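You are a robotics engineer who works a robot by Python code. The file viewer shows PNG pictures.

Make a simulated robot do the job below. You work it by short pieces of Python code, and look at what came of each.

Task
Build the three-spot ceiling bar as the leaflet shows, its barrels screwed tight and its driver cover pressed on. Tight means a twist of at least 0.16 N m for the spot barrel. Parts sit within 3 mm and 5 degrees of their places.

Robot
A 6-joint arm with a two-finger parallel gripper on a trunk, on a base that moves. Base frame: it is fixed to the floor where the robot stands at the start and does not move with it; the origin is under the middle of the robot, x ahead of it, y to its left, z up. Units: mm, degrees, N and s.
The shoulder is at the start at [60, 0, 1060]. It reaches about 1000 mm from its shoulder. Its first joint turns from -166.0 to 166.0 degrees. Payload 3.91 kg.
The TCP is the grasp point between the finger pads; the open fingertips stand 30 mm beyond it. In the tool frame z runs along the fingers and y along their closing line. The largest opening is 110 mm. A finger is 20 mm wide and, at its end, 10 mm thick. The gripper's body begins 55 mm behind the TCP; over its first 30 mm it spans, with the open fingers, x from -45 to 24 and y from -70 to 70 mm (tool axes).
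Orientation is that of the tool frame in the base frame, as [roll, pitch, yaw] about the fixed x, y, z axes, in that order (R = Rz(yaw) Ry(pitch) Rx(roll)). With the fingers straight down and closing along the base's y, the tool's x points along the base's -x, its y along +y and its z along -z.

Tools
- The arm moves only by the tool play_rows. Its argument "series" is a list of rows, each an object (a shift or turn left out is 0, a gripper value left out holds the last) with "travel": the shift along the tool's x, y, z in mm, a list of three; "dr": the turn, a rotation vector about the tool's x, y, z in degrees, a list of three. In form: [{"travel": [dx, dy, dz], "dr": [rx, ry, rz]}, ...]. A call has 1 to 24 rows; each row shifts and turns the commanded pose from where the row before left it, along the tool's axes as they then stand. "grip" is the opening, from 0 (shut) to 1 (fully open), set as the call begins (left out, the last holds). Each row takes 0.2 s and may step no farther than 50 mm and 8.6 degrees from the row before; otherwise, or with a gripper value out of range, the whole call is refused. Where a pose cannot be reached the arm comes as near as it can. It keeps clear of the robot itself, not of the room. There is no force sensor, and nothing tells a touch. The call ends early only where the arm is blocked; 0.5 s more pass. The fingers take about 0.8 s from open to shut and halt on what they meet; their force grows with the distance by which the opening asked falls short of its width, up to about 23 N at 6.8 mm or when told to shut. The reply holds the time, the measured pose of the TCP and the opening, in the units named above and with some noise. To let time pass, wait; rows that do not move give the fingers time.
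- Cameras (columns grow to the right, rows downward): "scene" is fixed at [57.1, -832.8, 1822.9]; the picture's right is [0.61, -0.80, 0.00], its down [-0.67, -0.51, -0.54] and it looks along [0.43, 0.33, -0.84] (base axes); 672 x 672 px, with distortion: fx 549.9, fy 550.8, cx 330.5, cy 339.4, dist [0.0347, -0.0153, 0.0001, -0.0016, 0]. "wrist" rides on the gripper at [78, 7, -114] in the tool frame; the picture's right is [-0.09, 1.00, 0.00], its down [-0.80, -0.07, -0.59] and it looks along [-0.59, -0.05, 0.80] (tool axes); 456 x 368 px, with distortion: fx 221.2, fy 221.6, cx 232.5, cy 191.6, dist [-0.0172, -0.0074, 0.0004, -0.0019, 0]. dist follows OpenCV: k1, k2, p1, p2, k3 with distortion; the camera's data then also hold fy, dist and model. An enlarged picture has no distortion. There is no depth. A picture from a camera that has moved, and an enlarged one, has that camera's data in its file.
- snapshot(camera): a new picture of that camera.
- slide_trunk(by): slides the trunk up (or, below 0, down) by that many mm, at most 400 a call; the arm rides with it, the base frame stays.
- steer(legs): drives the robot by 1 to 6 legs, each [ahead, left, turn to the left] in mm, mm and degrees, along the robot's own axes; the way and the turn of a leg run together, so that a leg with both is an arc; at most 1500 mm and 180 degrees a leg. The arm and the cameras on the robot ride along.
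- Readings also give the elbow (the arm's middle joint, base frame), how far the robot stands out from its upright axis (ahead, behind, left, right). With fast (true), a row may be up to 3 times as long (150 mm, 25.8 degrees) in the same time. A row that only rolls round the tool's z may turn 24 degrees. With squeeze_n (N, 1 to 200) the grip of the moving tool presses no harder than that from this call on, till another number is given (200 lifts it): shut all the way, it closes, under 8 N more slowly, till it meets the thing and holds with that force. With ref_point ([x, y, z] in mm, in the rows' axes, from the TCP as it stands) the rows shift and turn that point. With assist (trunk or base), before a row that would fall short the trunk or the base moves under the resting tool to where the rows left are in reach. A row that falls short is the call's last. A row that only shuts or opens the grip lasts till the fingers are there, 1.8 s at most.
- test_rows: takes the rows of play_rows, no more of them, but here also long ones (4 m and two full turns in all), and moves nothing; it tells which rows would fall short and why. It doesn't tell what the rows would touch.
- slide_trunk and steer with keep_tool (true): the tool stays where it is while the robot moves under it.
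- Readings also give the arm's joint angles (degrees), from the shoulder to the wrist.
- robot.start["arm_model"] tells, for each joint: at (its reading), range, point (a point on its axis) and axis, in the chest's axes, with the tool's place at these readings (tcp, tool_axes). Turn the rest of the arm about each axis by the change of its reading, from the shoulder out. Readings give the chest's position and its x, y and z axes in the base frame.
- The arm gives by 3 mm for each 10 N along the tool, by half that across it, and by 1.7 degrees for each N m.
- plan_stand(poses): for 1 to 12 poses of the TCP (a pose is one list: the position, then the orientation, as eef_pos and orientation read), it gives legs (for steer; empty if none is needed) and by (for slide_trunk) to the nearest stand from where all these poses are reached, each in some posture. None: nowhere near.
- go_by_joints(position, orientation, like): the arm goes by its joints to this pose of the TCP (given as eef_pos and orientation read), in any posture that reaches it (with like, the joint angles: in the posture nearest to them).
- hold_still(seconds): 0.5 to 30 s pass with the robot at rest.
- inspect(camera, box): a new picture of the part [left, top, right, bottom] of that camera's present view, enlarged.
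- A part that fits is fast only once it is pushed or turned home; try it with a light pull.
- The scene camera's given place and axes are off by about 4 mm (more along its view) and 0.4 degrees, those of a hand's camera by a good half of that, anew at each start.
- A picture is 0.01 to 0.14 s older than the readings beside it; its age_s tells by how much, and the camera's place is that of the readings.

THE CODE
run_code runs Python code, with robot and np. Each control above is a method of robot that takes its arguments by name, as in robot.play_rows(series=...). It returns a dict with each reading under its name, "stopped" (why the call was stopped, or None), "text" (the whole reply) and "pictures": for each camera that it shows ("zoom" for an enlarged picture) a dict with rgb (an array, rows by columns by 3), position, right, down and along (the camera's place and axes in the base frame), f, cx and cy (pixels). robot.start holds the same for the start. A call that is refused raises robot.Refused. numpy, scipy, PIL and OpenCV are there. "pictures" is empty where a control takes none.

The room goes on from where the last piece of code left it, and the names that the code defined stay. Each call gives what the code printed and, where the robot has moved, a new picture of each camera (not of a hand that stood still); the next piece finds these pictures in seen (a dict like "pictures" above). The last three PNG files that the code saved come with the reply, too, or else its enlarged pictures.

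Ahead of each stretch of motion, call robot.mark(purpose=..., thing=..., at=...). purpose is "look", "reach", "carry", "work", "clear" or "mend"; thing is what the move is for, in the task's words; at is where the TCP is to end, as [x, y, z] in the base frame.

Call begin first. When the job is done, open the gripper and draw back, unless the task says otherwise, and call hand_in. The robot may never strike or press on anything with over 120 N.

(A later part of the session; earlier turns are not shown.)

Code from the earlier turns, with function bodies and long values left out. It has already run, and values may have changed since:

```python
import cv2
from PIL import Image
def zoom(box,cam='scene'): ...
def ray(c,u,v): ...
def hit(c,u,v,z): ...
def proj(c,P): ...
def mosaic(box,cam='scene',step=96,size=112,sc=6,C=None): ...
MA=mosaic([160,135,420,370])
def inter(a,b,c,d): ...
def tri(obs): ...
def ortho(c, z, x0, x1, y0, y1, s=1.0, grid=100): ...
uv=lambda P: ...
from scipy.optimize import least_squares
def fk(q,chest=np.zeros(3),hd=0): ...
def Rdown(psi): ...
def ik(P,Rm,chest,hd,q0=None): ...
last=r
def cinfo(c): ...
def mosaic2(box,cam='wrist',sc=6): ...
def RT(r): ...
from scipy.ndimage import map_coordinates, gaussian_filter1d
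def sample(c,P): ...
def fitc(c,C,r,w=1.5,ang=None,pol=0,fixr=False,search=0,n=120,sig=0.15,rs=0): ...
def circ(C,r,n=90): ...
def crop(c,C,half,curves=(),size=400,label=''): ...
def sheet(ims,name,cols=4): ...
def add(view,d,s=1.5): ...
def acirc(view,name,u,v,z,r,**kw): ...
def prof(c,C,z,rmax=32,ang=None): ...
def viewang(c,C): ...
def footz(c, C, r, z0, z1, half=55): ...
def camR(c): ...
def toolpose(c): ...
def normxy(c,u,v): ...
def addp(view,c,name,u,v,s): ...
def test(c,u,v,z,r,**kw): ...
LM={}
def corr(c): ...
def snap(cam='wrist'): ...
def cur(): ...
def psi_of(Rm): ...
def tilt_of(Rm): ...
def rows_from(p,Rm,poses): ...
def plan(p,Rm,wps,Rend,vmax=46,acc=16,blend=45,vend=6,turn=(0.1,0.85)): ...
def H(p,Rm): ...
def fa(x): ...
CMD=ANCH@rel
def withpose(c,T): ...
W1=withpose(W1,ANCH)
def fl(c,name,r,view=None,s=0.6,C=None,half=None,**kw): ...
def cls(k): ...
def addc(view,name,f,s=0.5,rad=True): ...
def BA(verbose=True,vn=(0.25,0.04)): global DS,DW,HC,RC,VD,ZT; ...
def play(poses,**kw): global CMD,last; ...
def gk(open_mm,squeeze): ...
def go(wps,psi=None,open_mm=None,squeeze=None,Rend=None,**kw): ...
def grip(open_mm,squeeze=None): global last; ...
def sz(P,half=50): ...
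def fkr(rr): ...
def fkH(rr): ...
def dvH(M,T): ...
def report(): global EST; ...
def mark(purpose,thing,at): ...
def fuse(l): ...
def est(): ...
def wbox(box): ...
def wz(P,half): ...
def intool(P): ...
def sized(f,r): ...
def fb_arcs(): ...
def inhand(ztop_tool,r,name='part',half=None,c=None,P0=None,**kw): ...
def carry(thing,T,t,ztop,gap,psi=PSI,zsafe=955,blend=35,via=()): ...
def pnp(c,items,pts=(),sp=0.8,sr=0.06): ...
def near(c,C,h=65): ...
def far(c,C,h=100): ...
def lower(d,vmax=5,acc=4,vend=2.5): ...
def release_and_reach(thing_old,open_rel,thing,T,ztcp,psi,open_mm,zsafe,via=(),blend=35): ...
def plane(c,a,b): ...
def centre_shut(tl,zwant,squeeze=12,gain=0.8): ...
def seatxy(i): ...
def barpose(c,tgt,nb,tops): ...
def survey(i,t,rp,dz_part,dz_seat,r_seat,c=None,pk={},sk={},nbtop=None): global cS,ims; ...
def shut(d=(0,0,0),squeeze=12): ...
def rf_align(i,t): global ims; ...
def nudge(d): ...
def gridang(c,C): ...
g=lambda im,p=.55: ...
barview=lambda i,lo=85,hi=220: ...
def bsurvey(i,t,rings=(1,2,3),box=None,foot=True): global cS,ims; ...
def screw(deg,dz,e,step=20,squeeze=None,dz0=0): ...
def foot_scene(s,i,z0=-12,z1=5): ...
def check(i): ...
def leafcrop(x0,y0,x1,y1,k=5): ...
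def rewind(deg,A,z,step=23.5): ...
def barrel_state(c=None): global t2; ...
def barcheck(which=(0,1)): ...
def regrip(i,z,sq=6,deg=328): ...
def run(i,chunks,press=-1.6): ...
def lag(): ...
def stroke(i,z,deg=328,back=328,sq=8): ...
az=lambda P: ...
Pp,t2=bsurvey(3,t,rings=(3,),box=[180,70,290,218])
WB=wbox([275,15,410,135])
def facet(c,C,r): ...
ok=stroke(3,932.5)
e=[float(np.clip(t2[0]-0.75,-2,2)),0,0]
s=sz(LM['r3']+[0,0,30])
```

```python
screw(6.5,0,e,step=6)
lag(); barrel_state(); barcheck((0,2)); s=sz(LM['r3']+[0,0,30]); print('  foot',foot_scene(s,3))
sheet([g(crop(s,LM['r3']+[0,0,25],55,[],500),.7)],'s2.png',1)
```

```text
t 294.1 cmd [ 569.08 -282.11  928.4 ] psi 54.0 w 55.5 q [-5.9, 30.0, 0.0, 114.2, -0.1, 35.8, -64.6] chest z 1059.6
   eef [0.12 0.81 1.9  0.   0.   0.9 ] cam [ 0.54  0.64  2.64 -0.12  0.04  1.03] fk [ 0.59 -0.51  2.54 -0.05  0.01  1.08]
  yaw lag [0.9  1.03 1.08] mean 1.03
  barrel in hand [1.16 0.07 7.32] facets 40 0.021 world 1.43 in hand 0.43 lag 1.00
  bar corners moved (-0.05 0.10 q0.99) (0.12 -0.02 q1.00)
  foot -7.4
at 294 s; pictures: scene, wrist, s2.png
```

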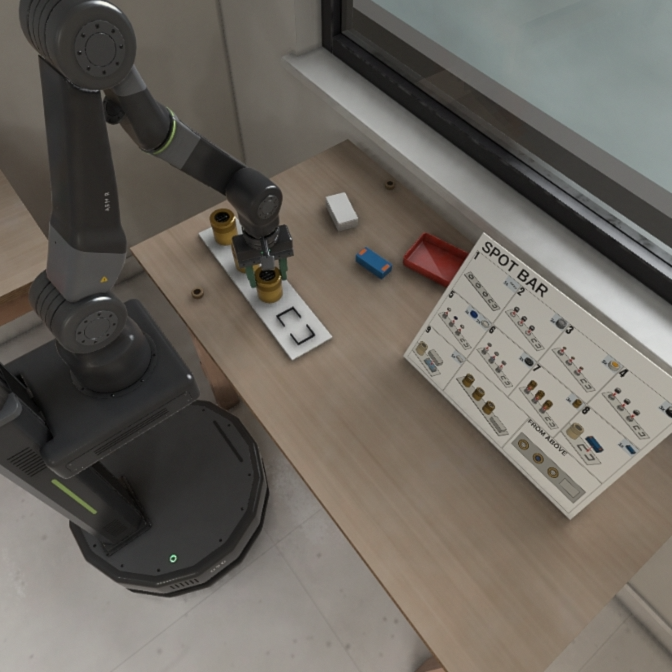

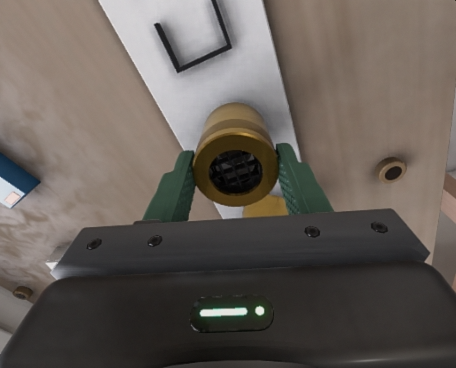

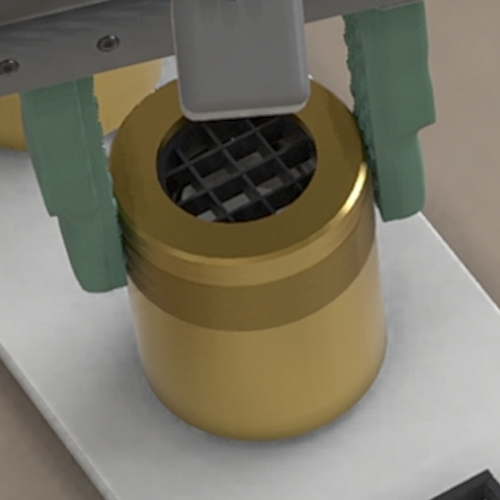

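```python
def rect(C,th,L,W,n=14):
    a=np.array([np.cos(np.radians(th)),np.sin(np.radians(th)),0]); b=np.array([-a[1],a[0],0]); out=[]
    for s_ in np.linspace(-.5,.5,n): out+= [C+a*L*s_+b*W/2,C+a*L*s_-b*W/2]
    for s_ in np.linspace(-.5,.5,n//2): out+= [C+a*L/2+b*W*s_,C-a*L/2+b*W*s_]
    return np.array(out)
def fitr(c,C,th,L,W,w=1.5,sides=(1,1,1,1),fix=False,skip=None,pol=(0,0,0,0),sig=.15):
    """sides: +a end, -a end, +b side, -b side"""
    x=np.array([C[0],C[1],th,L,W],float); z=C[2]
    for ww in (w,min(w,.8),.4):
        a=np.array([np.cos(np.radians(x[2])),np.sin(np.radians(x[2])),0]); b=np.array([-a[1],a[0],0]); Cc=np.r_[x[:2],z]; pts=[]; ids=[]
        for k,(nrm,h,tan,ln) in enumerate([(a,x[3]/2,b,x[4]),(-a,x[3]/2,b,x[4]),(b,x[4]/2,a,x[3]),(-b,x[4]/2,a,x[3])]):
            if not sides[k]: continue
            ss=np.arange(-ln/2+2.5,ln/2-2.4,1.0)
            if skip is not None and k>=2: ss=ss[abs(ss)>skip]
            tt=np.arange(-ww-.6,ww+.6,.05); B=Cc+nrm*h+ss[:,None]*tan
            im,ok=sample(c,B[:,None,:]+tt[None,:,None]*nrm); gq=gaussian_filter1d(im,sig/.05,axis=1,order=1); m=np.linalg.norm(gq,axis=2)
            if pol[k]: m=np.where(gq.sum(2)*pol[k]>0,m,0)
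            m=m[:,12:-12]; i=m.argmax(1); good=(i>0)&(i<m.shape[1]-1)&ok.all(1)
            pts+=list((B+tt[12:-12][i][:,None]*nrm)[good]); ids+=[k]*good.sum()
        pts=np.array(pts); ids=np.array(ids); x0=x.copy()
        def res(y):
            a=np.array([np.cos(np.radians(y[2])),np.sin(np.radians(y[2]))]); b=np.array([-a[1],a[0]]); d=pts[:,:2]-y[:2]
            r=np.choose(ids,[d@a-y[3]/2,-d@a-y[3]/2,d@b-y[4]/2,-d@b-y[4]/2])
            return np.r_[r,(y[3:]-[L,W])*(30 if fix else .01),(y[:3]-x0[:3])*.001]
        s=least_squares(res,x,loss='cauchy',f_scale=.12) if not fix else least_squares(res,x,loss='soft_l1',f_scale=.1); x=s.x
    return dict(C=np.r_[x[:2],z],th=x[2],L=x[3],W=x[4],inl=float((abs(s.fun[:-5])<.2).mean()),pts=pts,cam=c)
def pr(n,f): print(n,f['C'],'th %.2f L %.2f W %.2f inl %.2f'%(f['th'],f['L'],f['W'],f['inl']))
def showr(f,half=60,size=600): return g(crop(f['cam'],f['C'],half,[rect(f['C'],f['th'],f['L'],f['W'])],size),.75)
cA=corr(MA); c1=corr(W1)
for a,b in [((1235,672),(1162,1283)),((1393,780),(965,1323)),((1333,833),(921,1256)),((1173,722),(1126,1215))]: print(*tri([(cA,*a),(c1,*b)]))
def from_corners(c,uvs,z):
    P=np.array([hit(c,u,v,z) for u,v in uvs]); d=(P[1]-P[0]+P[2]-P[3])/2; e=(P[3]-P[0]+P[2]-P[1])/2
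    return P.mean(0),np.degrees(np.arctan2(d[1],d[0])),np.linalg.norm(d),np.linalg.norm(e)
def vheight(c,top,bot,zb):
    P=hit(c,*bot,zb); o,d=ray(c,*top); k=((P-o)[:2]@d[:2])/(d[:2]@d[:2]); return (o+d*k)[2]-zb
hd_=vheight(cA,(1333,833),(1330,866),ZT); hc=vheight(cA,(1070,532),(1070,579),ZT); print('heights',hd_,hc)
ims=[]
DR=fitr(cA,*from_corners(cA,[(1393,780),(1235,672),(1173,722),(1333,833)],ZT+hd_)); pr('driver',DR); ims.append(showr(DR))
CV=fitr(cA,*from_corners(cA,[(1188,502),(1108,348),(994,375),(1070,532)],ZT+hc)); pr('cover',CV); ims.append(showr(CV))
Cb=np.mean([LM['br%d'%i] for i in (1,2,3,4)],0); print(Cb,[LM['br%d'%i] for i in (1,2,3,4)])
BR=fitr(WB,Cb,71.4,88,43,w=2,skip=16,pol=(1,1,1,1)); pr('bracket',BR); ims.append(showr(BR))
sheet(ims,'s.png',3)
```

```text
[ 798.36 -376.07  871.02] [0.29, 0.29]
[ 790.14 -454.48  871.63] [0.42, 0.42]
[ 755.13 -451.28  872.1 ] [0.47, 0.47]
[ 763.15 -372.55  872.4 ] [0.86, 0.86]
heights 19.3238932237158 26.224886328448406
driver [ 778.37 -413.37  870.13] th 84.45 L 78.27 W 34.76 inl 0.92
cover [ 860.35 -259.93  877.03] th 56.55 L 93.42 W 49.21 inl 0.99
[ 536.18 -381.58  863.74] [array([ 570.16, -347.1 ,  863.74]), array([ 530.08, -333.53,  863.75]), array([ 502.13, -416.13,  863.74]), array([ 542.35, -429.57,  863.75])]
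bracket [ 537.44 -380.88  863.74] th 71.45 L 88.23 W 44.41 inl 1.00
at 294 s; pictures: s.png
```

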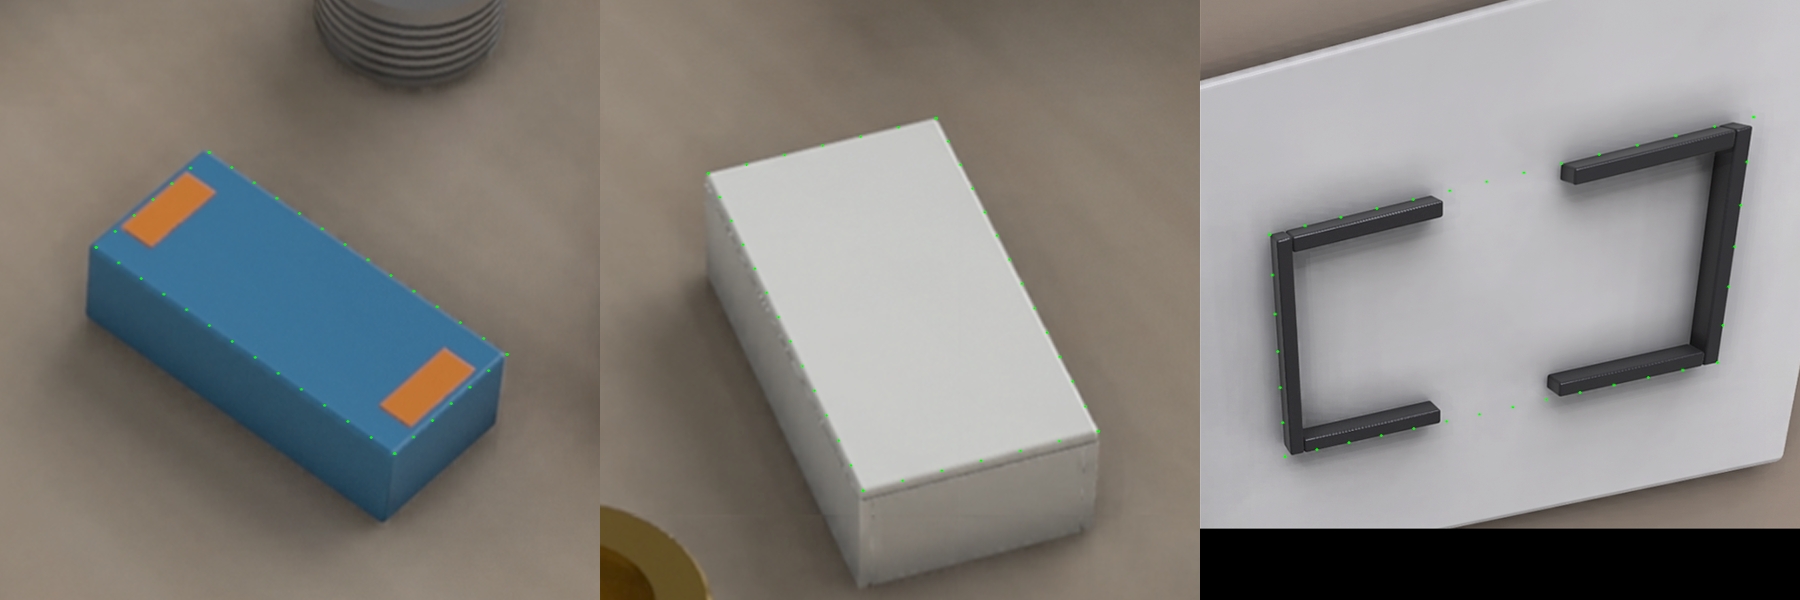

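```python
print(CMD)
print({k:(v if np.size(v)<6 else '...') for k,v in DR.items() if k!='cam'})
```

```text
[[  -0.59   -0.81   -0.    569.08]
 [  -0.81    0.59    0.   -282.11]
 [   0.      0.     -1.    928.4 ]
 [   0.      0.      0.      1.  ]]
{'C': array([ 778.37, -413.37,  870.13]), 'th': np.float64(84.45025367427613), 'L': np.float64(78.27412092688671), 'W': np.float64(34.76128922797093), 'inl': 0.9242424242424242, 'pts': '...'}
at 294 s; pictures: none, as the robot has not moved
```

```python
s1=sz([777,-413.7,865]); s2=sz([536,-381.5,860]); s3=sz([860,-260,870])
full=robot.snapshot(camera='scene')['pictures']['scene']
Image.fromarray(full['rgb']).resize((1008,1008),Image.LANCZOS).save('a_full.png')
sheet([g(crop(s1,[777,-413.7,865],70,[],600),.8),g(crop(s2,[536,-381.5,860],70,[],600),.7),g(crop(s3,[860,-260,870],70,[],600),1)],'a_z.png',3)
import glob; print(sorted(glob.glob('*.png'))[:80])
```

```text
['G0.png', 'G1.png', 'MA.png', 'MB.png', 'MW.png', 'W1.png', 'W2.png', 'a_full.png', 'a_z.png', 'bi.png', 'l8.png', 'leaf.png', 'leaf2.png', 'lf.png', 'o.png', 's.png', 's2.png', 'sill.png', 'w.png', 'wb.png', 'z.png', 'z1.png', 'z2.png', 'z3.png']
at 294 s; pictures: a_full.png, a_z.png
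```

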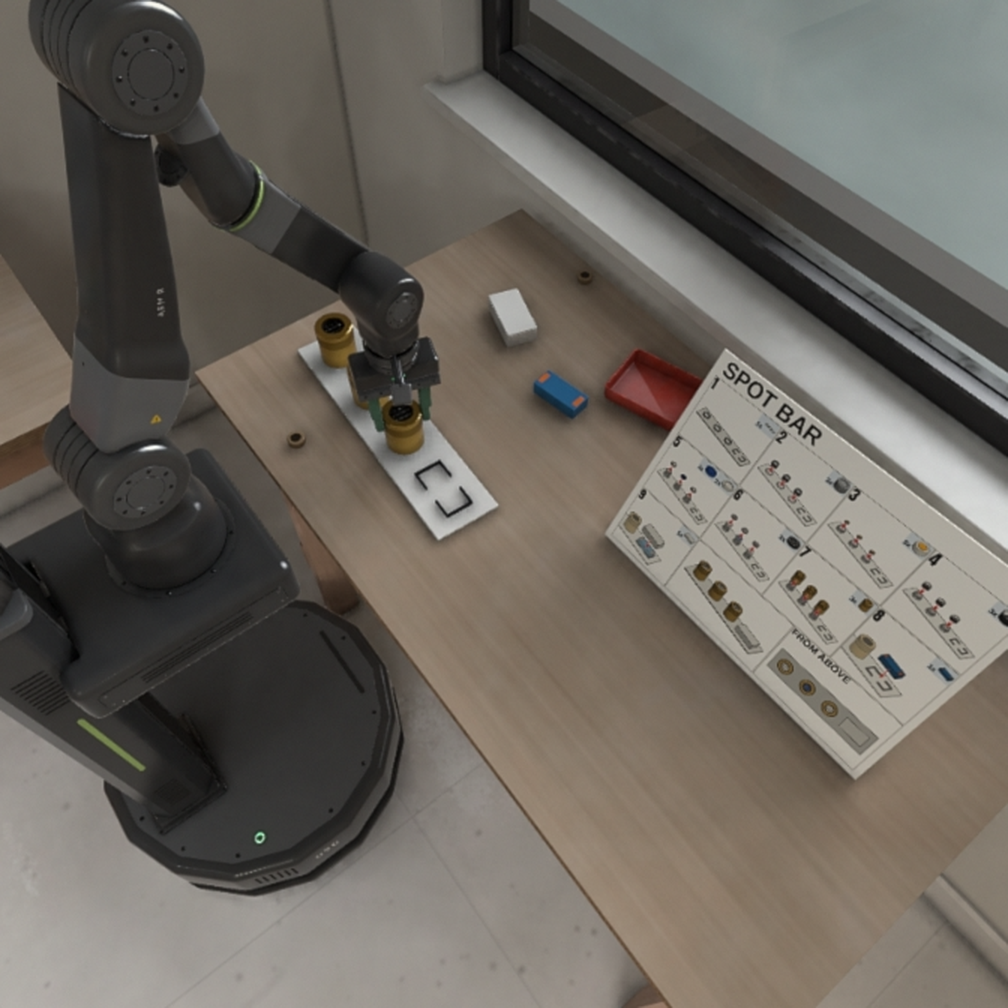

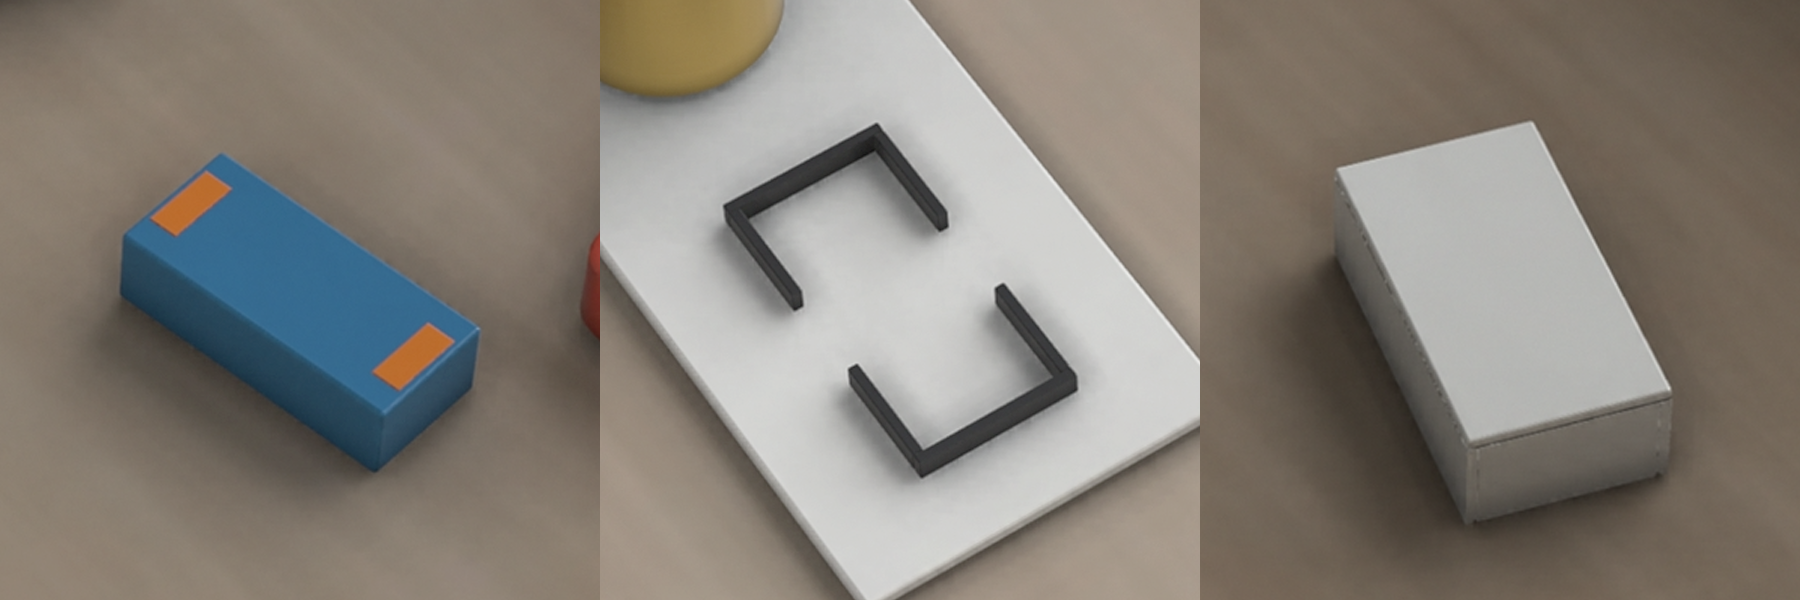

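```python
cs=corr(full)
for nm,(u,v) in dict(bl=(607,536),br=(856,778)).items():
    print(nm,hit(cs,u/1.5,v/1.5,ZT))
BL=hit(cs,607/1.5,536/1.5,ZT); BRr=hit(cs,856/1.5,778/1.5,ZT)
e=(BRr-BL); print(np.linalg.norm(e)); e/=np.linalg.norm(e)
o,d=ray(cs,725/1.5,350/1.5); t=((BL-o)@e)/(d@e); print('top-left',o+d*t)
z1=robot.inspect(camera='scene',box=[545,400,657,512])['pictures']['zoom']
z2=robot.inspect(camera='scene',box=[395,310,507,422])['pictures']['zoom']
z3=robot.inspect(camera='scene',box=[485,415,597,527])['pictures']['zoom']
sheet([cv2.resize(z['rgb'],(660,660)) for z in (z1,z2,z3)],'a_z.png',3)
print(last['text'])
```

```text
bl [ 616.17 -604.37  850.8 ]
br [  518.93 -1009.     850.8 ]
416.1516776119448
top-left [ 756.31 -638.05 1117.33]
clock: 294.1
eef_pos: [569.2, -281.3, 930.3]
orientation: [180.0, 0.0, -125.1]
gripper_width: 55.5
joint angles: [-5.9, 30.0, 0.0, 114.2, -0.1, 35.8, -64.6]
elbow: [413.0, -188.8, 1455.4]
joints allow a turn about the tool's z of: [230.0, -110.0]
trunk travel left (down, up): [-475.0, 65.0]
robot x, y, heading: [187.5, -145.8, -15.5]
stands out: [468.0, 280.0, 280.0, 280.0]
chest position: [186.1, -145.0, 1059.6]
chest axes: [[0.9636, -0.2673, -0.0004], [0.2673, 0.9636, 0.0], [0.0003, -0.0001, 1.0]]
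at 294 s; pictures: a_z.png
```

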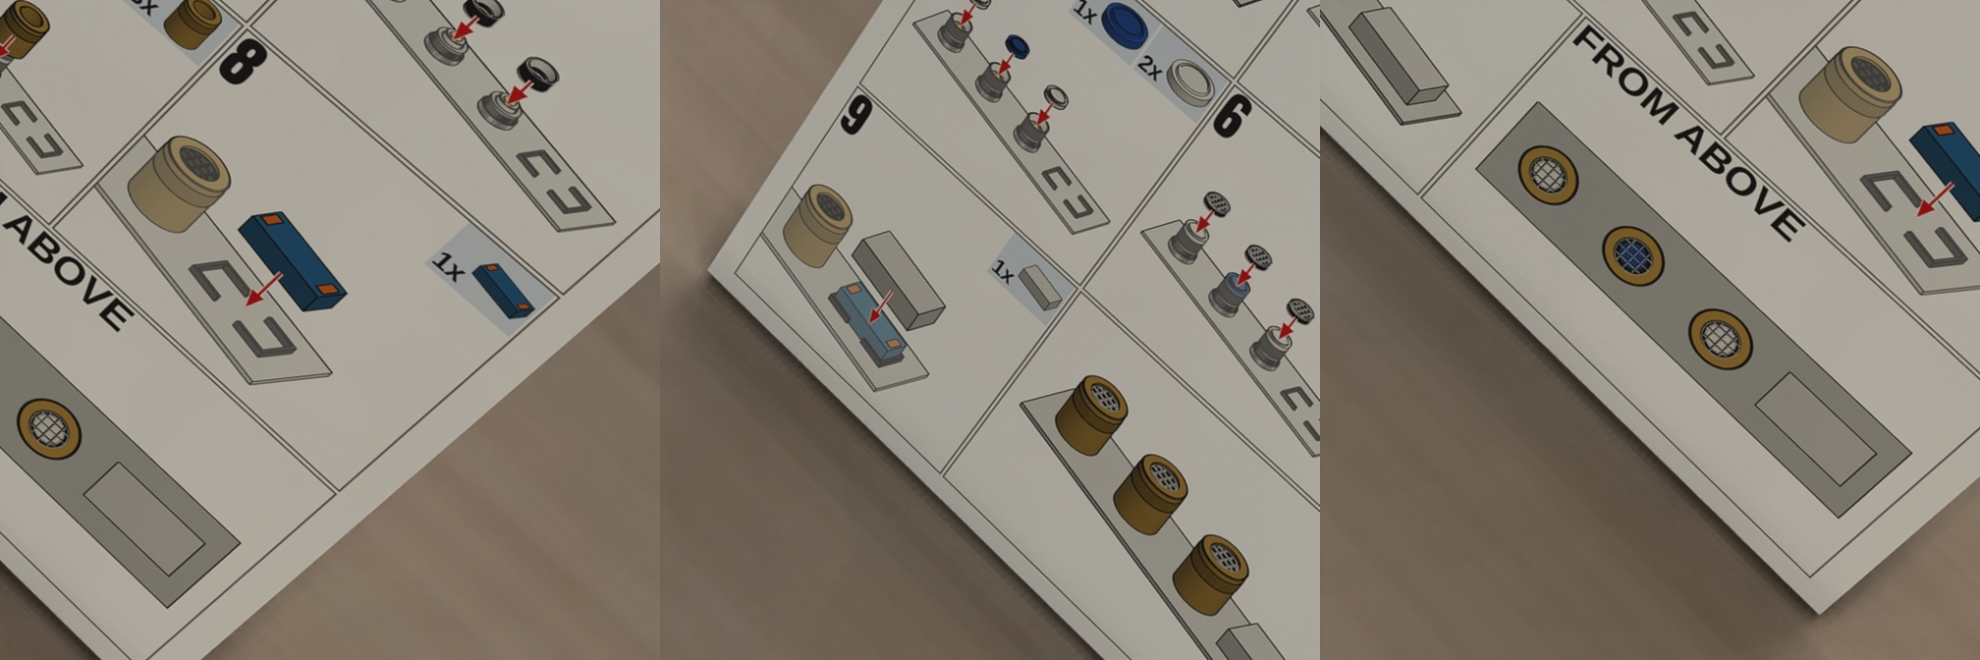

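```python
p=CMD[:3,3].copy(); mark('clear','spot barrel',[p[0],p[1],980]); grip(72,14)
tgt=np.array([777.2,-413.6,888.5]); mark('reach','driver',tgt)
go([np.r_[p[:2],985],np.r_[tgt[:2],960],tgt],psi=84.45,blend=35,vend=3,acc=15,turn=(0.18,0.8))
w=wz([777.2,-413.6,871],62)
print(w['rgb'].shape)
sheet([g(crop(w,[777.2,-413.6,871],62,[rect(np.array([777.2,-413.6,871]),84.45,80,35)],900),.8)],'a_w.png',1)
```

```text
t 294.9 cmd [ 569.08 -282.11  928.4 ] psi 54.0 w 71.4 q [-5.9, 30.2, 0.0, 114.2, -0.1, 35.6, -63.7] chest z 1059.5
   eef [ 2.52  0.51  1.7  -0.02  0.14  0.1 ] cam [ 1.4  -0.59  0.9  -0.02  0.19  0.1 ] fk [ 1.27 -0.71  1.06 -0.04  0.03  0.17]
t 297.8 cmd [ 777.2 -413.6  888.5] psi 84.4 w 71.4 q [3.4, 54.9, 0.0, 70.9, -0.2, 54.1, -103.3] chest z 1059.4
   eef [ 1.4   1.2   2.3  -0.08  0.21  0.15] cam [ 1.89  1.03  2.21 -0.12  0.12 -0.09] fk [ 2.21  0.87  2.3  -0.14  0.03  0.05]
(1086, 1086, 3)
at 298 s; pictures: scene, wrist, a_w.png
```

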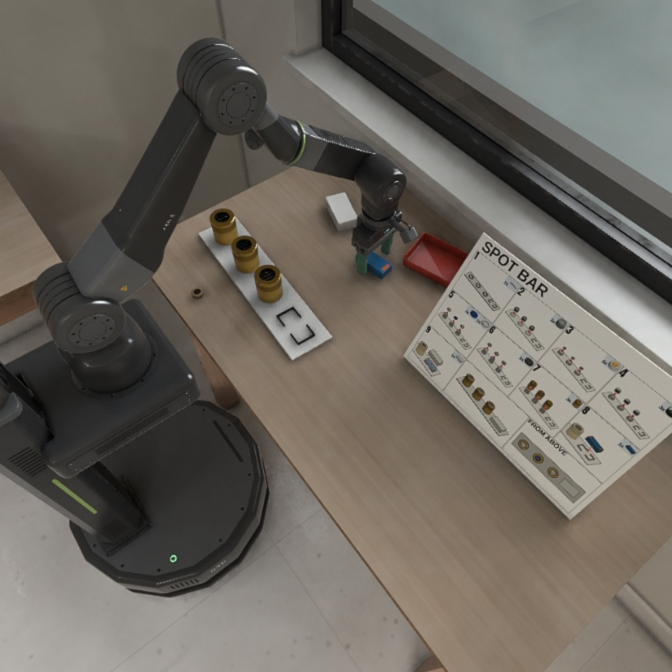

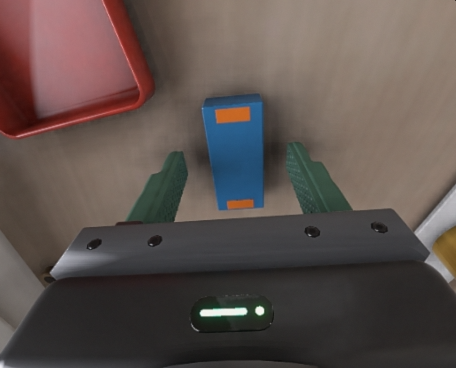

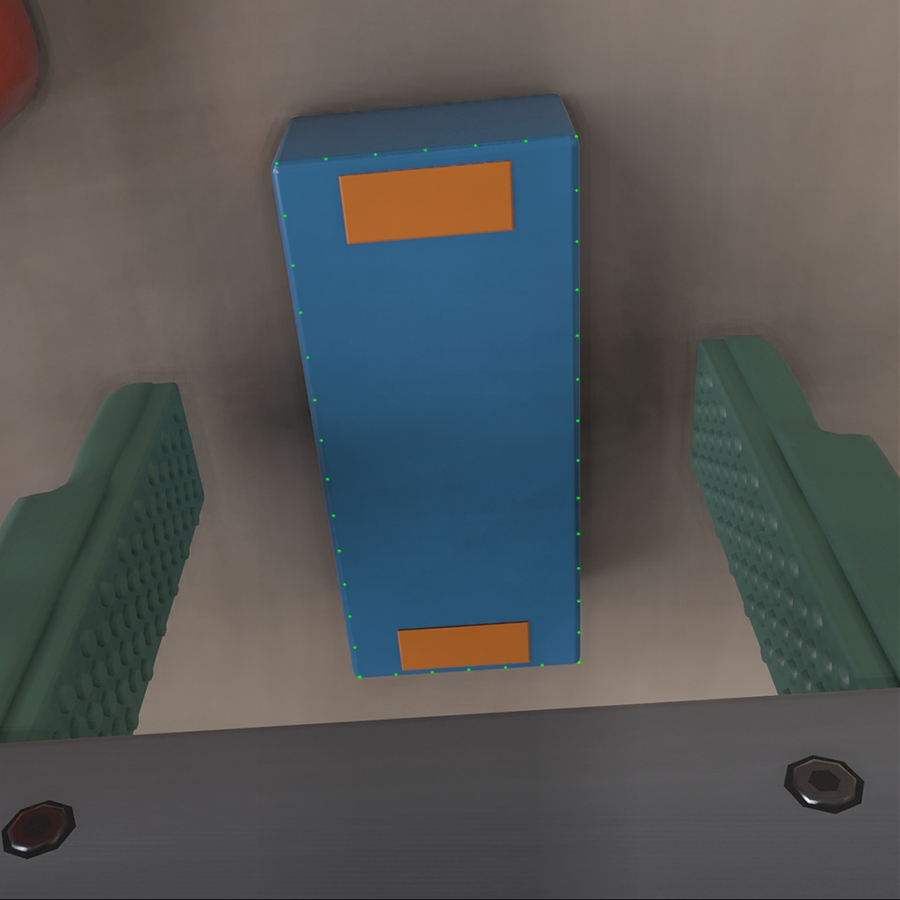

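```python
f=fitr(w,np.array([777.2,-413.6,870.8]),84.45,80,36,w=1.0); pr('driver',f)
print('in tool',intool(f['C']), 'psi hand',psi_of(est()[:3,:3]))
# bottom edge of the near end
for uv in [(293,118),(560,94)]:
    pass
c=w; 
sheet([g(crop(w,f['C']+np.array([np.cos(np.radians(f['th'])),np.sin(np.radians(f['th'])),0])*s_,26,[rect(f['C'],f['th'],80,36,40),rect(f['C']-[0,0,20],f['th'],80,36,40)],800),.8) for s_ in (-36,36)],'a_w.png',2)
```

```text
driver [ 777.45 -413.98  870.8 ] th 84.34 L 79.52 W 36.17 inl 0.97
in tool [ 1.58  1.21 19.96] psi hand 84.48758575785244
at 298 s; pictures: a_w.png
```

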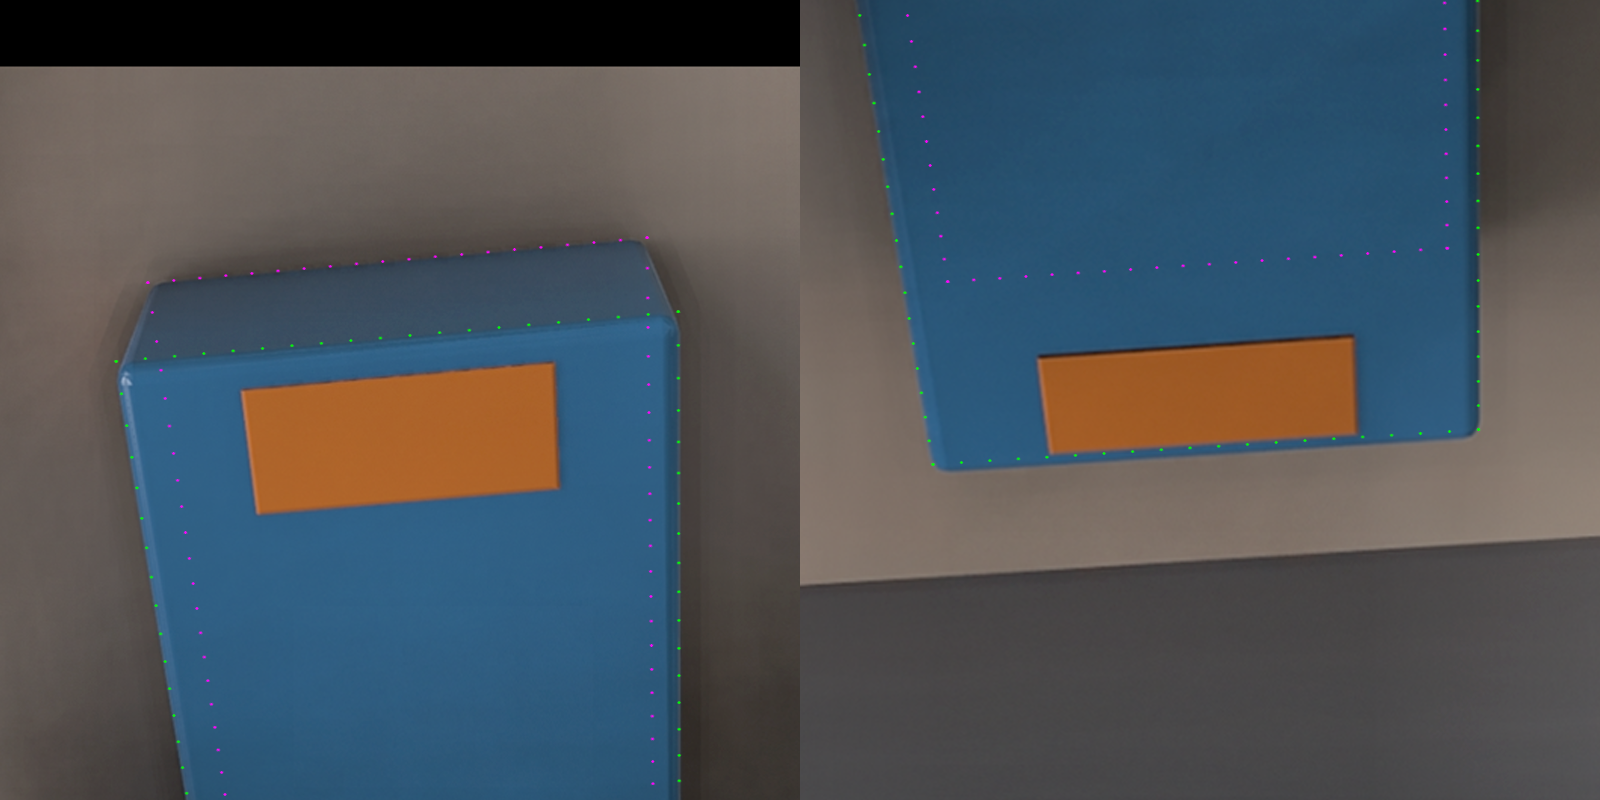

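```python
tl=intool(f['C']); tl[0]-=0.9
mark('reach','driver',CMD[:3,3]+[-0.8,-0.5,-1.8])
centre_shut(tl,18.0,squeeze=14,gain=0.6)
w=wz([777.2,-413.6,871],62)
f=fitr(w,np.array([777.4,-413.8,870.8]),84.4,80,36,w=1.2); pr('driver',f)
print('in tool',intool(f['C']), 'psi hand',psi_of(est()[:3,:3]))
sheet([g(crop(w,f['C'],62,[rect(f['C'],f['th'],80,36)],900),.8)],'a_w.png',1)
```

```text
t 299.6 cmd [ 776.44 -413.93  886.54] psi 84.4 w 35.6 q [3.4, 55.1, 0.0, 71.0, -0.1, 54.2, -103.4] chest z 1059.4
   eef [1.56 1.93 1.76 0.04 0.4  0.05] cam [ 2.5   2.28  1.85  0.04  0.29 -0.08] fk [1.43 2.07 1.61 0.06 0.39 0.09]
driver [ 778.1  -413.72  870.8 ] th 84.40 L 79.40 W 36.04 inl 0.99
in tool [ 1.92  0.07 17.54] psi hand 84.47167861818912
at 300 s; pictures: scene, wrist, a_w.png
```

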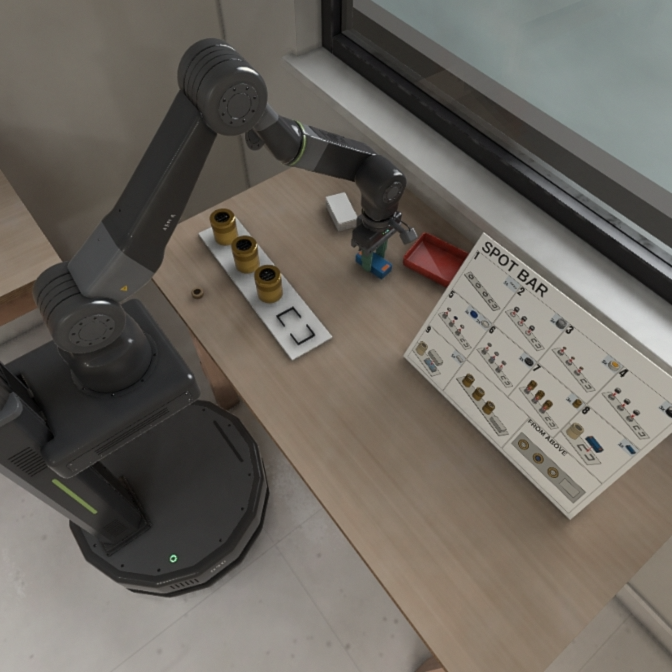

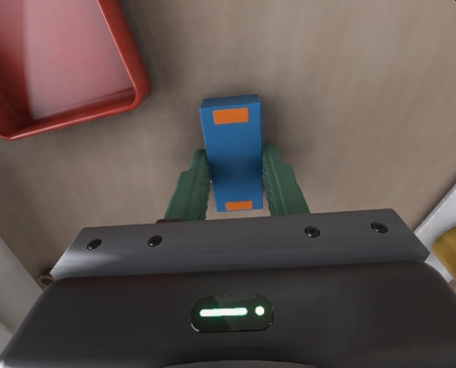

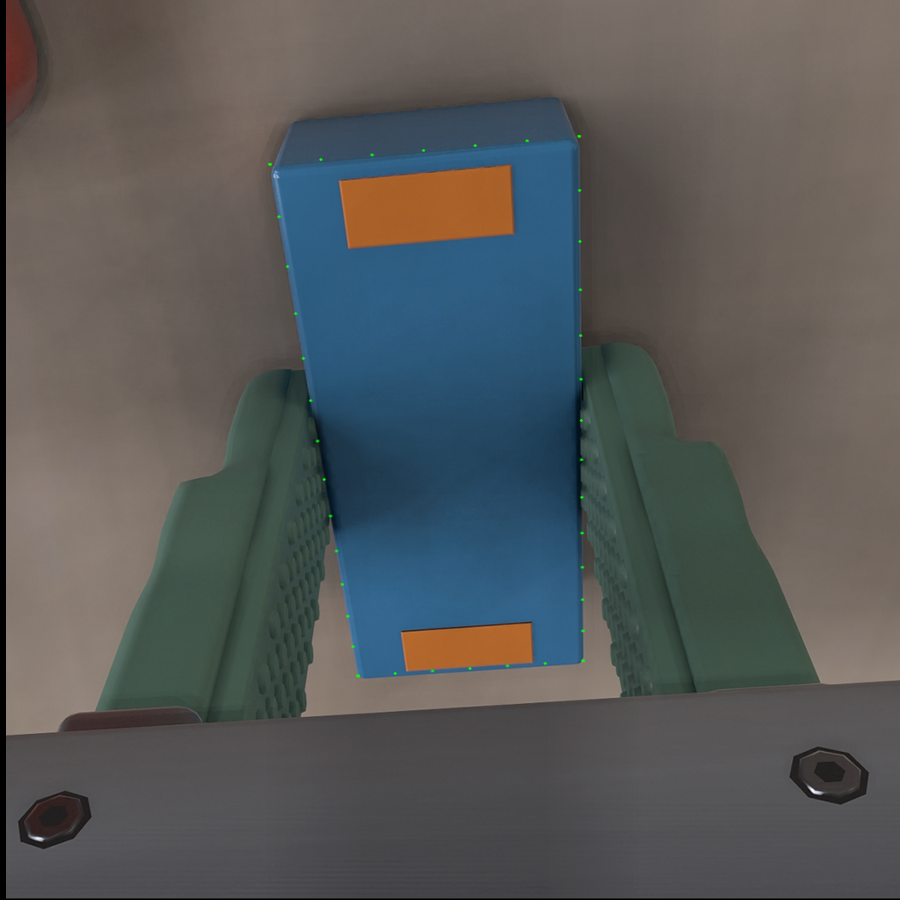

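```python
tD=np.array([0.9,0.05,17.7]); TB=np.array([536.0,-381.5])
carry('driver',TB,tD,877.3,12.5,psi=71.43,zsafe=935,blend=35)
w=wz([TB[0],TB[1],877],75)
E=est(); Ct=(E@np.r_[1.65,0.05,17.7,1])[:3]
f=fitr(w,Ct,psi_of(E[:3,:3]),80,36,w=1.2); pr('driver',f)
print('in tool',intool(f['C']), 'psi hand',psi_of(est()[:3,:3]))
Bc=np.r_[TB,863.7]
sheet([g(crop(w,Ct-[0,0,10],72,[rect(f['C'],f['th'],80,36),rect(Bc,71.43,87,43,30)],1100),.7)],'a_w.png',1)
```

```text
t 301.7 cmd [ 536.33 -380.66  907.5 ] psi 71.4 w 35.6 q [11.1, 34.6, 0.0, 111.9, 0.0, 33.5, -98.2] chest z 1060.1
   eef [1.37 0.86 1.1  0.03 0.09 0.07] cam [ 2.36  0.08  0.95 -0.03  0.03 -0.06] fk [0.33 0.95 1.92 0.04 0.03 0.15]
driver [ 537.67 -381.51  890.82] th 71.41 L 80.45 W 36.09 inl 0.94
in tool [ 1.42  0.07 17.7 ] psi hand 71.48457102570873
at 302 s; pictures: scene, wrist, a_w.png
```

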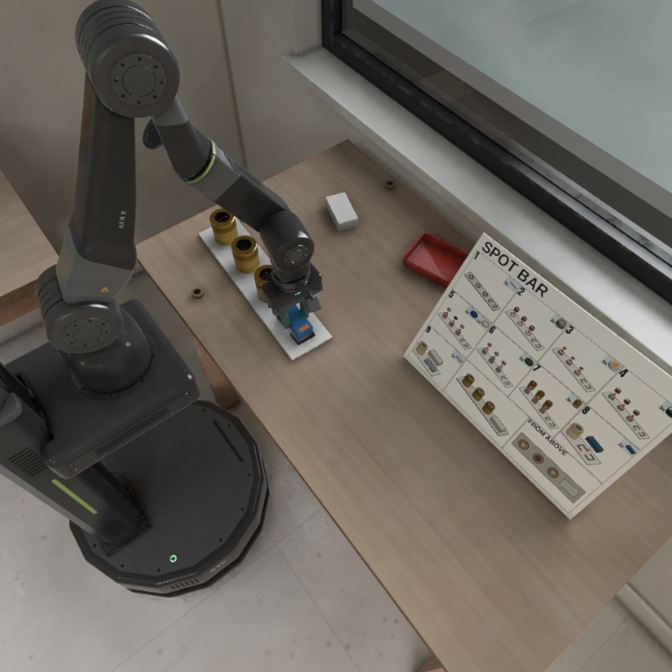

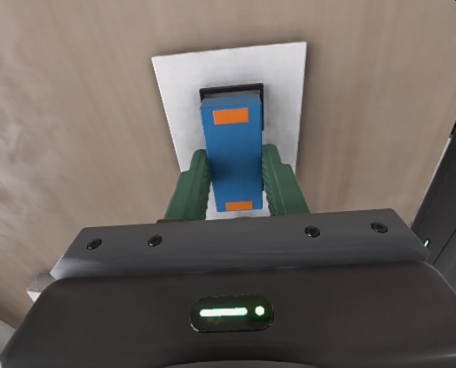

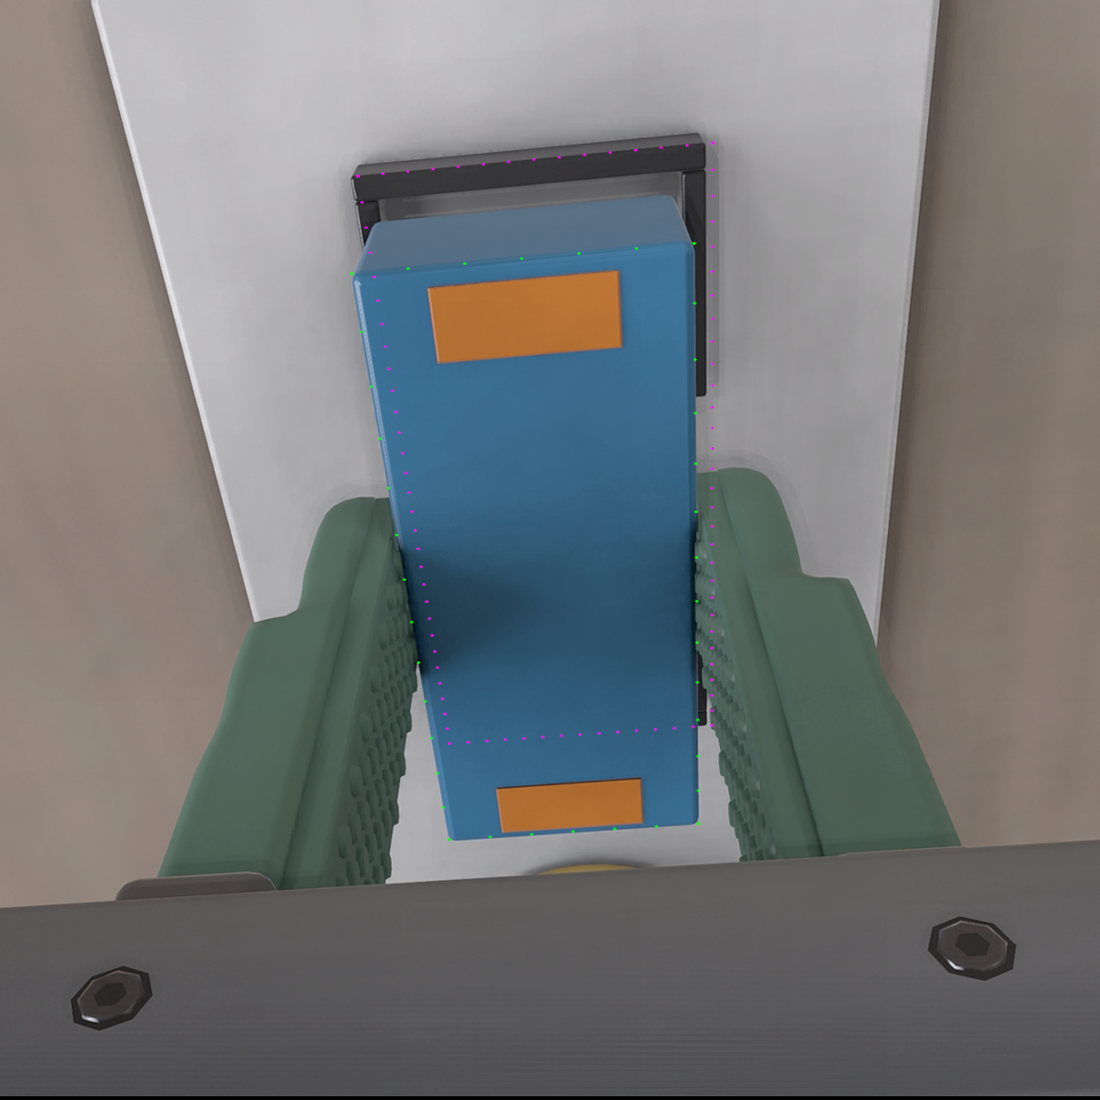

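```python
TH=71.43; aB=np.array([np.cos(np.radians(TH)),np.sin(np.radians(TH)),0]); bB=np.array([-aB[1],aB[0],0])
def recti(c,C,ar,br,res=20,gam=.55,grid=1,label=''):
    A=np.arange(ar[0],ar[1],1/res); B=np.arange(br[0],br[1],1/res)
    P=np.array(C)+A[:,None,None]*aB+B[None,:,None]*bB
    im=g(sample(c,P)[0].astype(np.uint8),gam).copy()
    for a_ in np.arange(np.ceil(ar[0]),ar[1],grid):
        y=int(round((a_-ar[0])*res)); cv2.line(im,(0,y),(14 if a_%5==0 else 7,y),(255,255,0),1)
        if a_%5==0: cv2.putText(im,'%d'%a_,(16,y+4),0,.45,(255,0,0),1)
    for b_ in np.arange(np.ceil(br[0]),br[1],grid):
        x=int(round((b_-br[0])*res)); cv2.line(im,(x,0),(x,14 if b_%5==0 else 7),(255,255,0),1)
        if b_%5==0: cv2.putText(im,'%d'%b_,(x-10,28),0,.45,(255,0,0),1)
    return im
def prof(c,C,axis,rng,fixed,sig=.12,n=4):
    t=np.arange(rng[0],rng[1],.03); s=np.linspace(fixed[0],fixed[1],25)
    P=np.array(C)+(t[:,None,None]*aB+s[None,:,None]*bB if axis=='a' else t[:,None,None]*bB+s[None,:,None]*aB)
    v=sample(c,P)[0].mean(1); gq=gaussian_filter1d(v,sig/.03,axis=0,order=1)/.03; m=np.linalg.norm(gq,axis=1)
    from scipy.signal import find_peaks
    k,_=find_peaks(m); k=k[np.argsort(-m[k])[:n]]; k.sort()
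    return [(round(float(t[i]),2),int(np.sign(gq[i].sum())*m[i])) for i in k]
im1=recti(w,Bc,(-50,-25),(-28,28),24); im2=recti(w,Bc,(25,50),(-28,28),24)
Image.fromarray(np.vstack([im1,im2])).save('a_w.png')
print('near end',prof(w,Bc,'a',(-47,-38.5),(-17,-8)),prof(w,Bc,'a',(-47,-38.5),(8,17)))
print('sides end wall',prof(w,Bc,'b',(-25,-16),(-43,-41.5)),prof(w,Bc,'b',(16,25),(-43,-41.5)))
print('sides',prof(w,Bc,'b',(-25,-16),(-40,-38.5)),prof(w,Bc,'b',(16,25),(-40,-38.5)))
for rr in [(-36,-30),(-24,-17),(36,42)]: print('right outer',rr,prof(w,Bc,'b',(16,25),rr))
print('far end',prof(w,Bc,'a',(38,48),(19.8,20.3)))
Ct=f['C']; print('driver top rel',(Ct-Bc)@aB,(Ct-Bc)@bB)
print('driver bottom near edge',prof(w,np.r_[TB,Ct[2]-20],'a',(-43,-37),(-12,12)))
print('plate edges',prof(w,np.r_[TB,857.3],'b',(-56,-44),(-60,-30)),prof(w,np.r_[TB,857.3],'b',(44,56),(-60,-30)))
```

```text
near end [(-44.75, -253), (-44.39, 50), (-43.55, -188), (-40.64, 137)] [(-44.78, -250), (-44.42, 47), (-43.61, -168), (-40.7, 162)]
sides end wall [(-24.61, -29), (-23.65, -42), (-22.54, -156), (-22.12, -403)] [(20.29, -19), (20.68, 314), (22.18, 63), (22.87, 47)]
sides [(-23.77, -48), (-22.6, -104), (-22.12, -433), (-19.51, 189)] [(17.83, 89), (18.1, -213), (20.68, 300), (22.24, 88)]
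right outer (-36, -30) [(18.13, -110), (19.24, -66), (20.68, 333), (22.3, 101)]
right outer (-24, -17) [(18.1, -94), (19.3, -227), (20.68, 410), (22.36, 100)]
right outer (36, 42) [(18.34, -65), (19.27, -156), (20.62, 435), (21.19, -180)]
far end [(40.19, 23), (40.55, -45), (40.94, 23), (43.4, 453)]
driver top rel 0.5219489498630464 -1.5814356652784647
driver bottom near edge [(-42.22, 186), (-41.65, -19), (-40.24, 53), (-39.7, 69)]
plate edges [(-52.49, -31), (-51.53, -27), (-50.39, 610), (-49.58, -182)] [(47.93, -123), (48.68, -357), (50.12, 21), (50.9, 24)]
at 302 s; pictures: a_w.png
```

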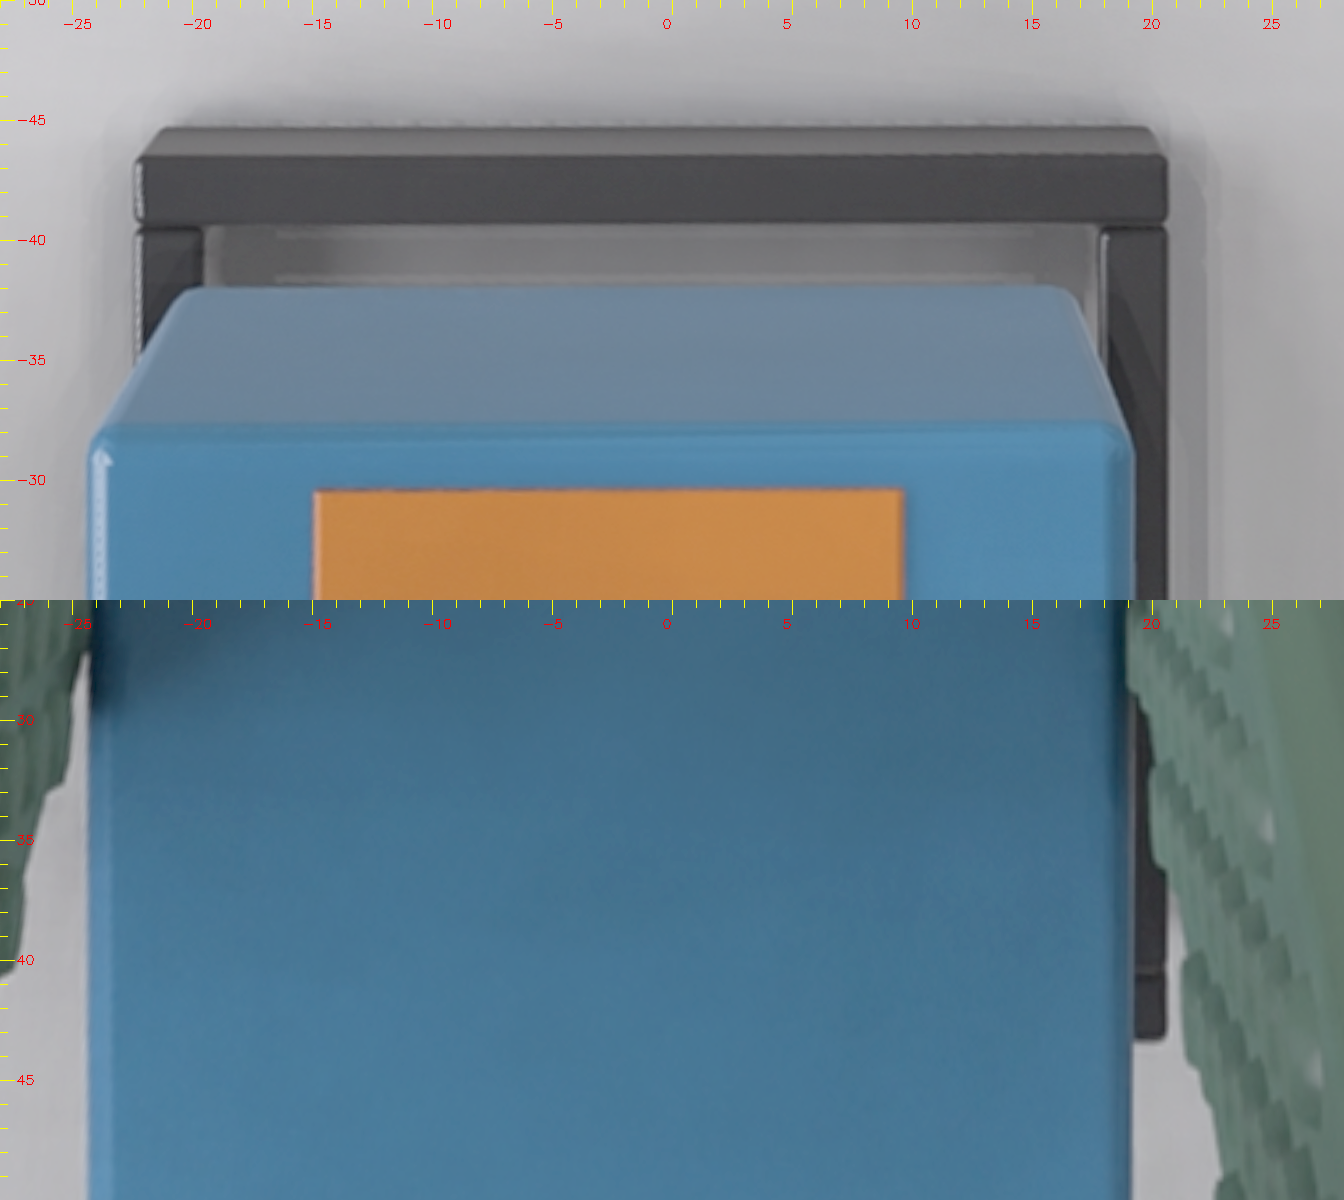

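```python
d=np.array([-0.34,0.36,-13.6]); mark('carry','driver',CMD[:3,3]+d)
lower(d,vmax=4,acc=3,vend=2)
w=wz([TB[0],TB[1],877],75)
E=est(); Ct=(E@np.r_[1.65,0.05,17.7,1])[:3]
f=fitr(w,Ct,psi_of(E[:3,:3]),80,36,w=1.2); pr('driver',f)
print('in tool',intool(f['C']))
print('near end',prof(w,Bc,'a',(-47,-38.5),(-17,-8)),prof(w,Bc,'a',(-47,-38.5),(8,17)))
print('sides end wall',prof(w,Bc,'b',(-25,-16),(-43,-41.5)),prof(w,Bc,'b',(16,25),(-43,-41.5)))
print('driver top rel',(f['C']-Bc)@aB,(f['C']-Bc)@bB)
s=sz([TB[0],TB[1],865])
Image.fromarray(recti(w,Bc,(-50,-25),(-28,28),24)).save('a_w.png')
sheet([g(crop(s,np.r_[TB,865],60,[rect(np.r_[TB,877.3],TH,80,36)],900),.7)],'a_z.png',1)
```

```text
t 303.0 cmd [ 535.99 -380.3   893.9 ] psi 71.4 w 35.6 q [11.1, 36.6, 0.0, 112.3, 0.0, 31.1, -98.2] chest z 1060.1
   eef [0.41 0.4  1.9  0.03 0.09 0.17] cam [ 0.82 -0.37  2.32  0.02  0.02 -0.04] fk [0.01 0.87 1.96 0.04 0.02 0.15]
driver [ 536.1  -381.59  878.31] th 71.46 L 80.44 W 36.14 inl 0.95
in tool [ 1.4   0.05 17.7 ]
near end [(-45.38, -245), (-44.06, -177), (-41.09, 235), (-39.98, 63)] [(-45.38, -249), (-44.06, -163), (-41.09, 234), (-40.01, 61)]
sides end wall [(-23.47, -36), (-22.9, -41), (-21.82, -216), (-21.4, -365)] [(21.22, -17), (21.61, 344), (23.02, 78), (23.62, 48)]
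driver top rel -0.055231588933971544 -0.12020538065614077
at 303 s; pictures: scene, wrist, a_w.png, a_z.png
```

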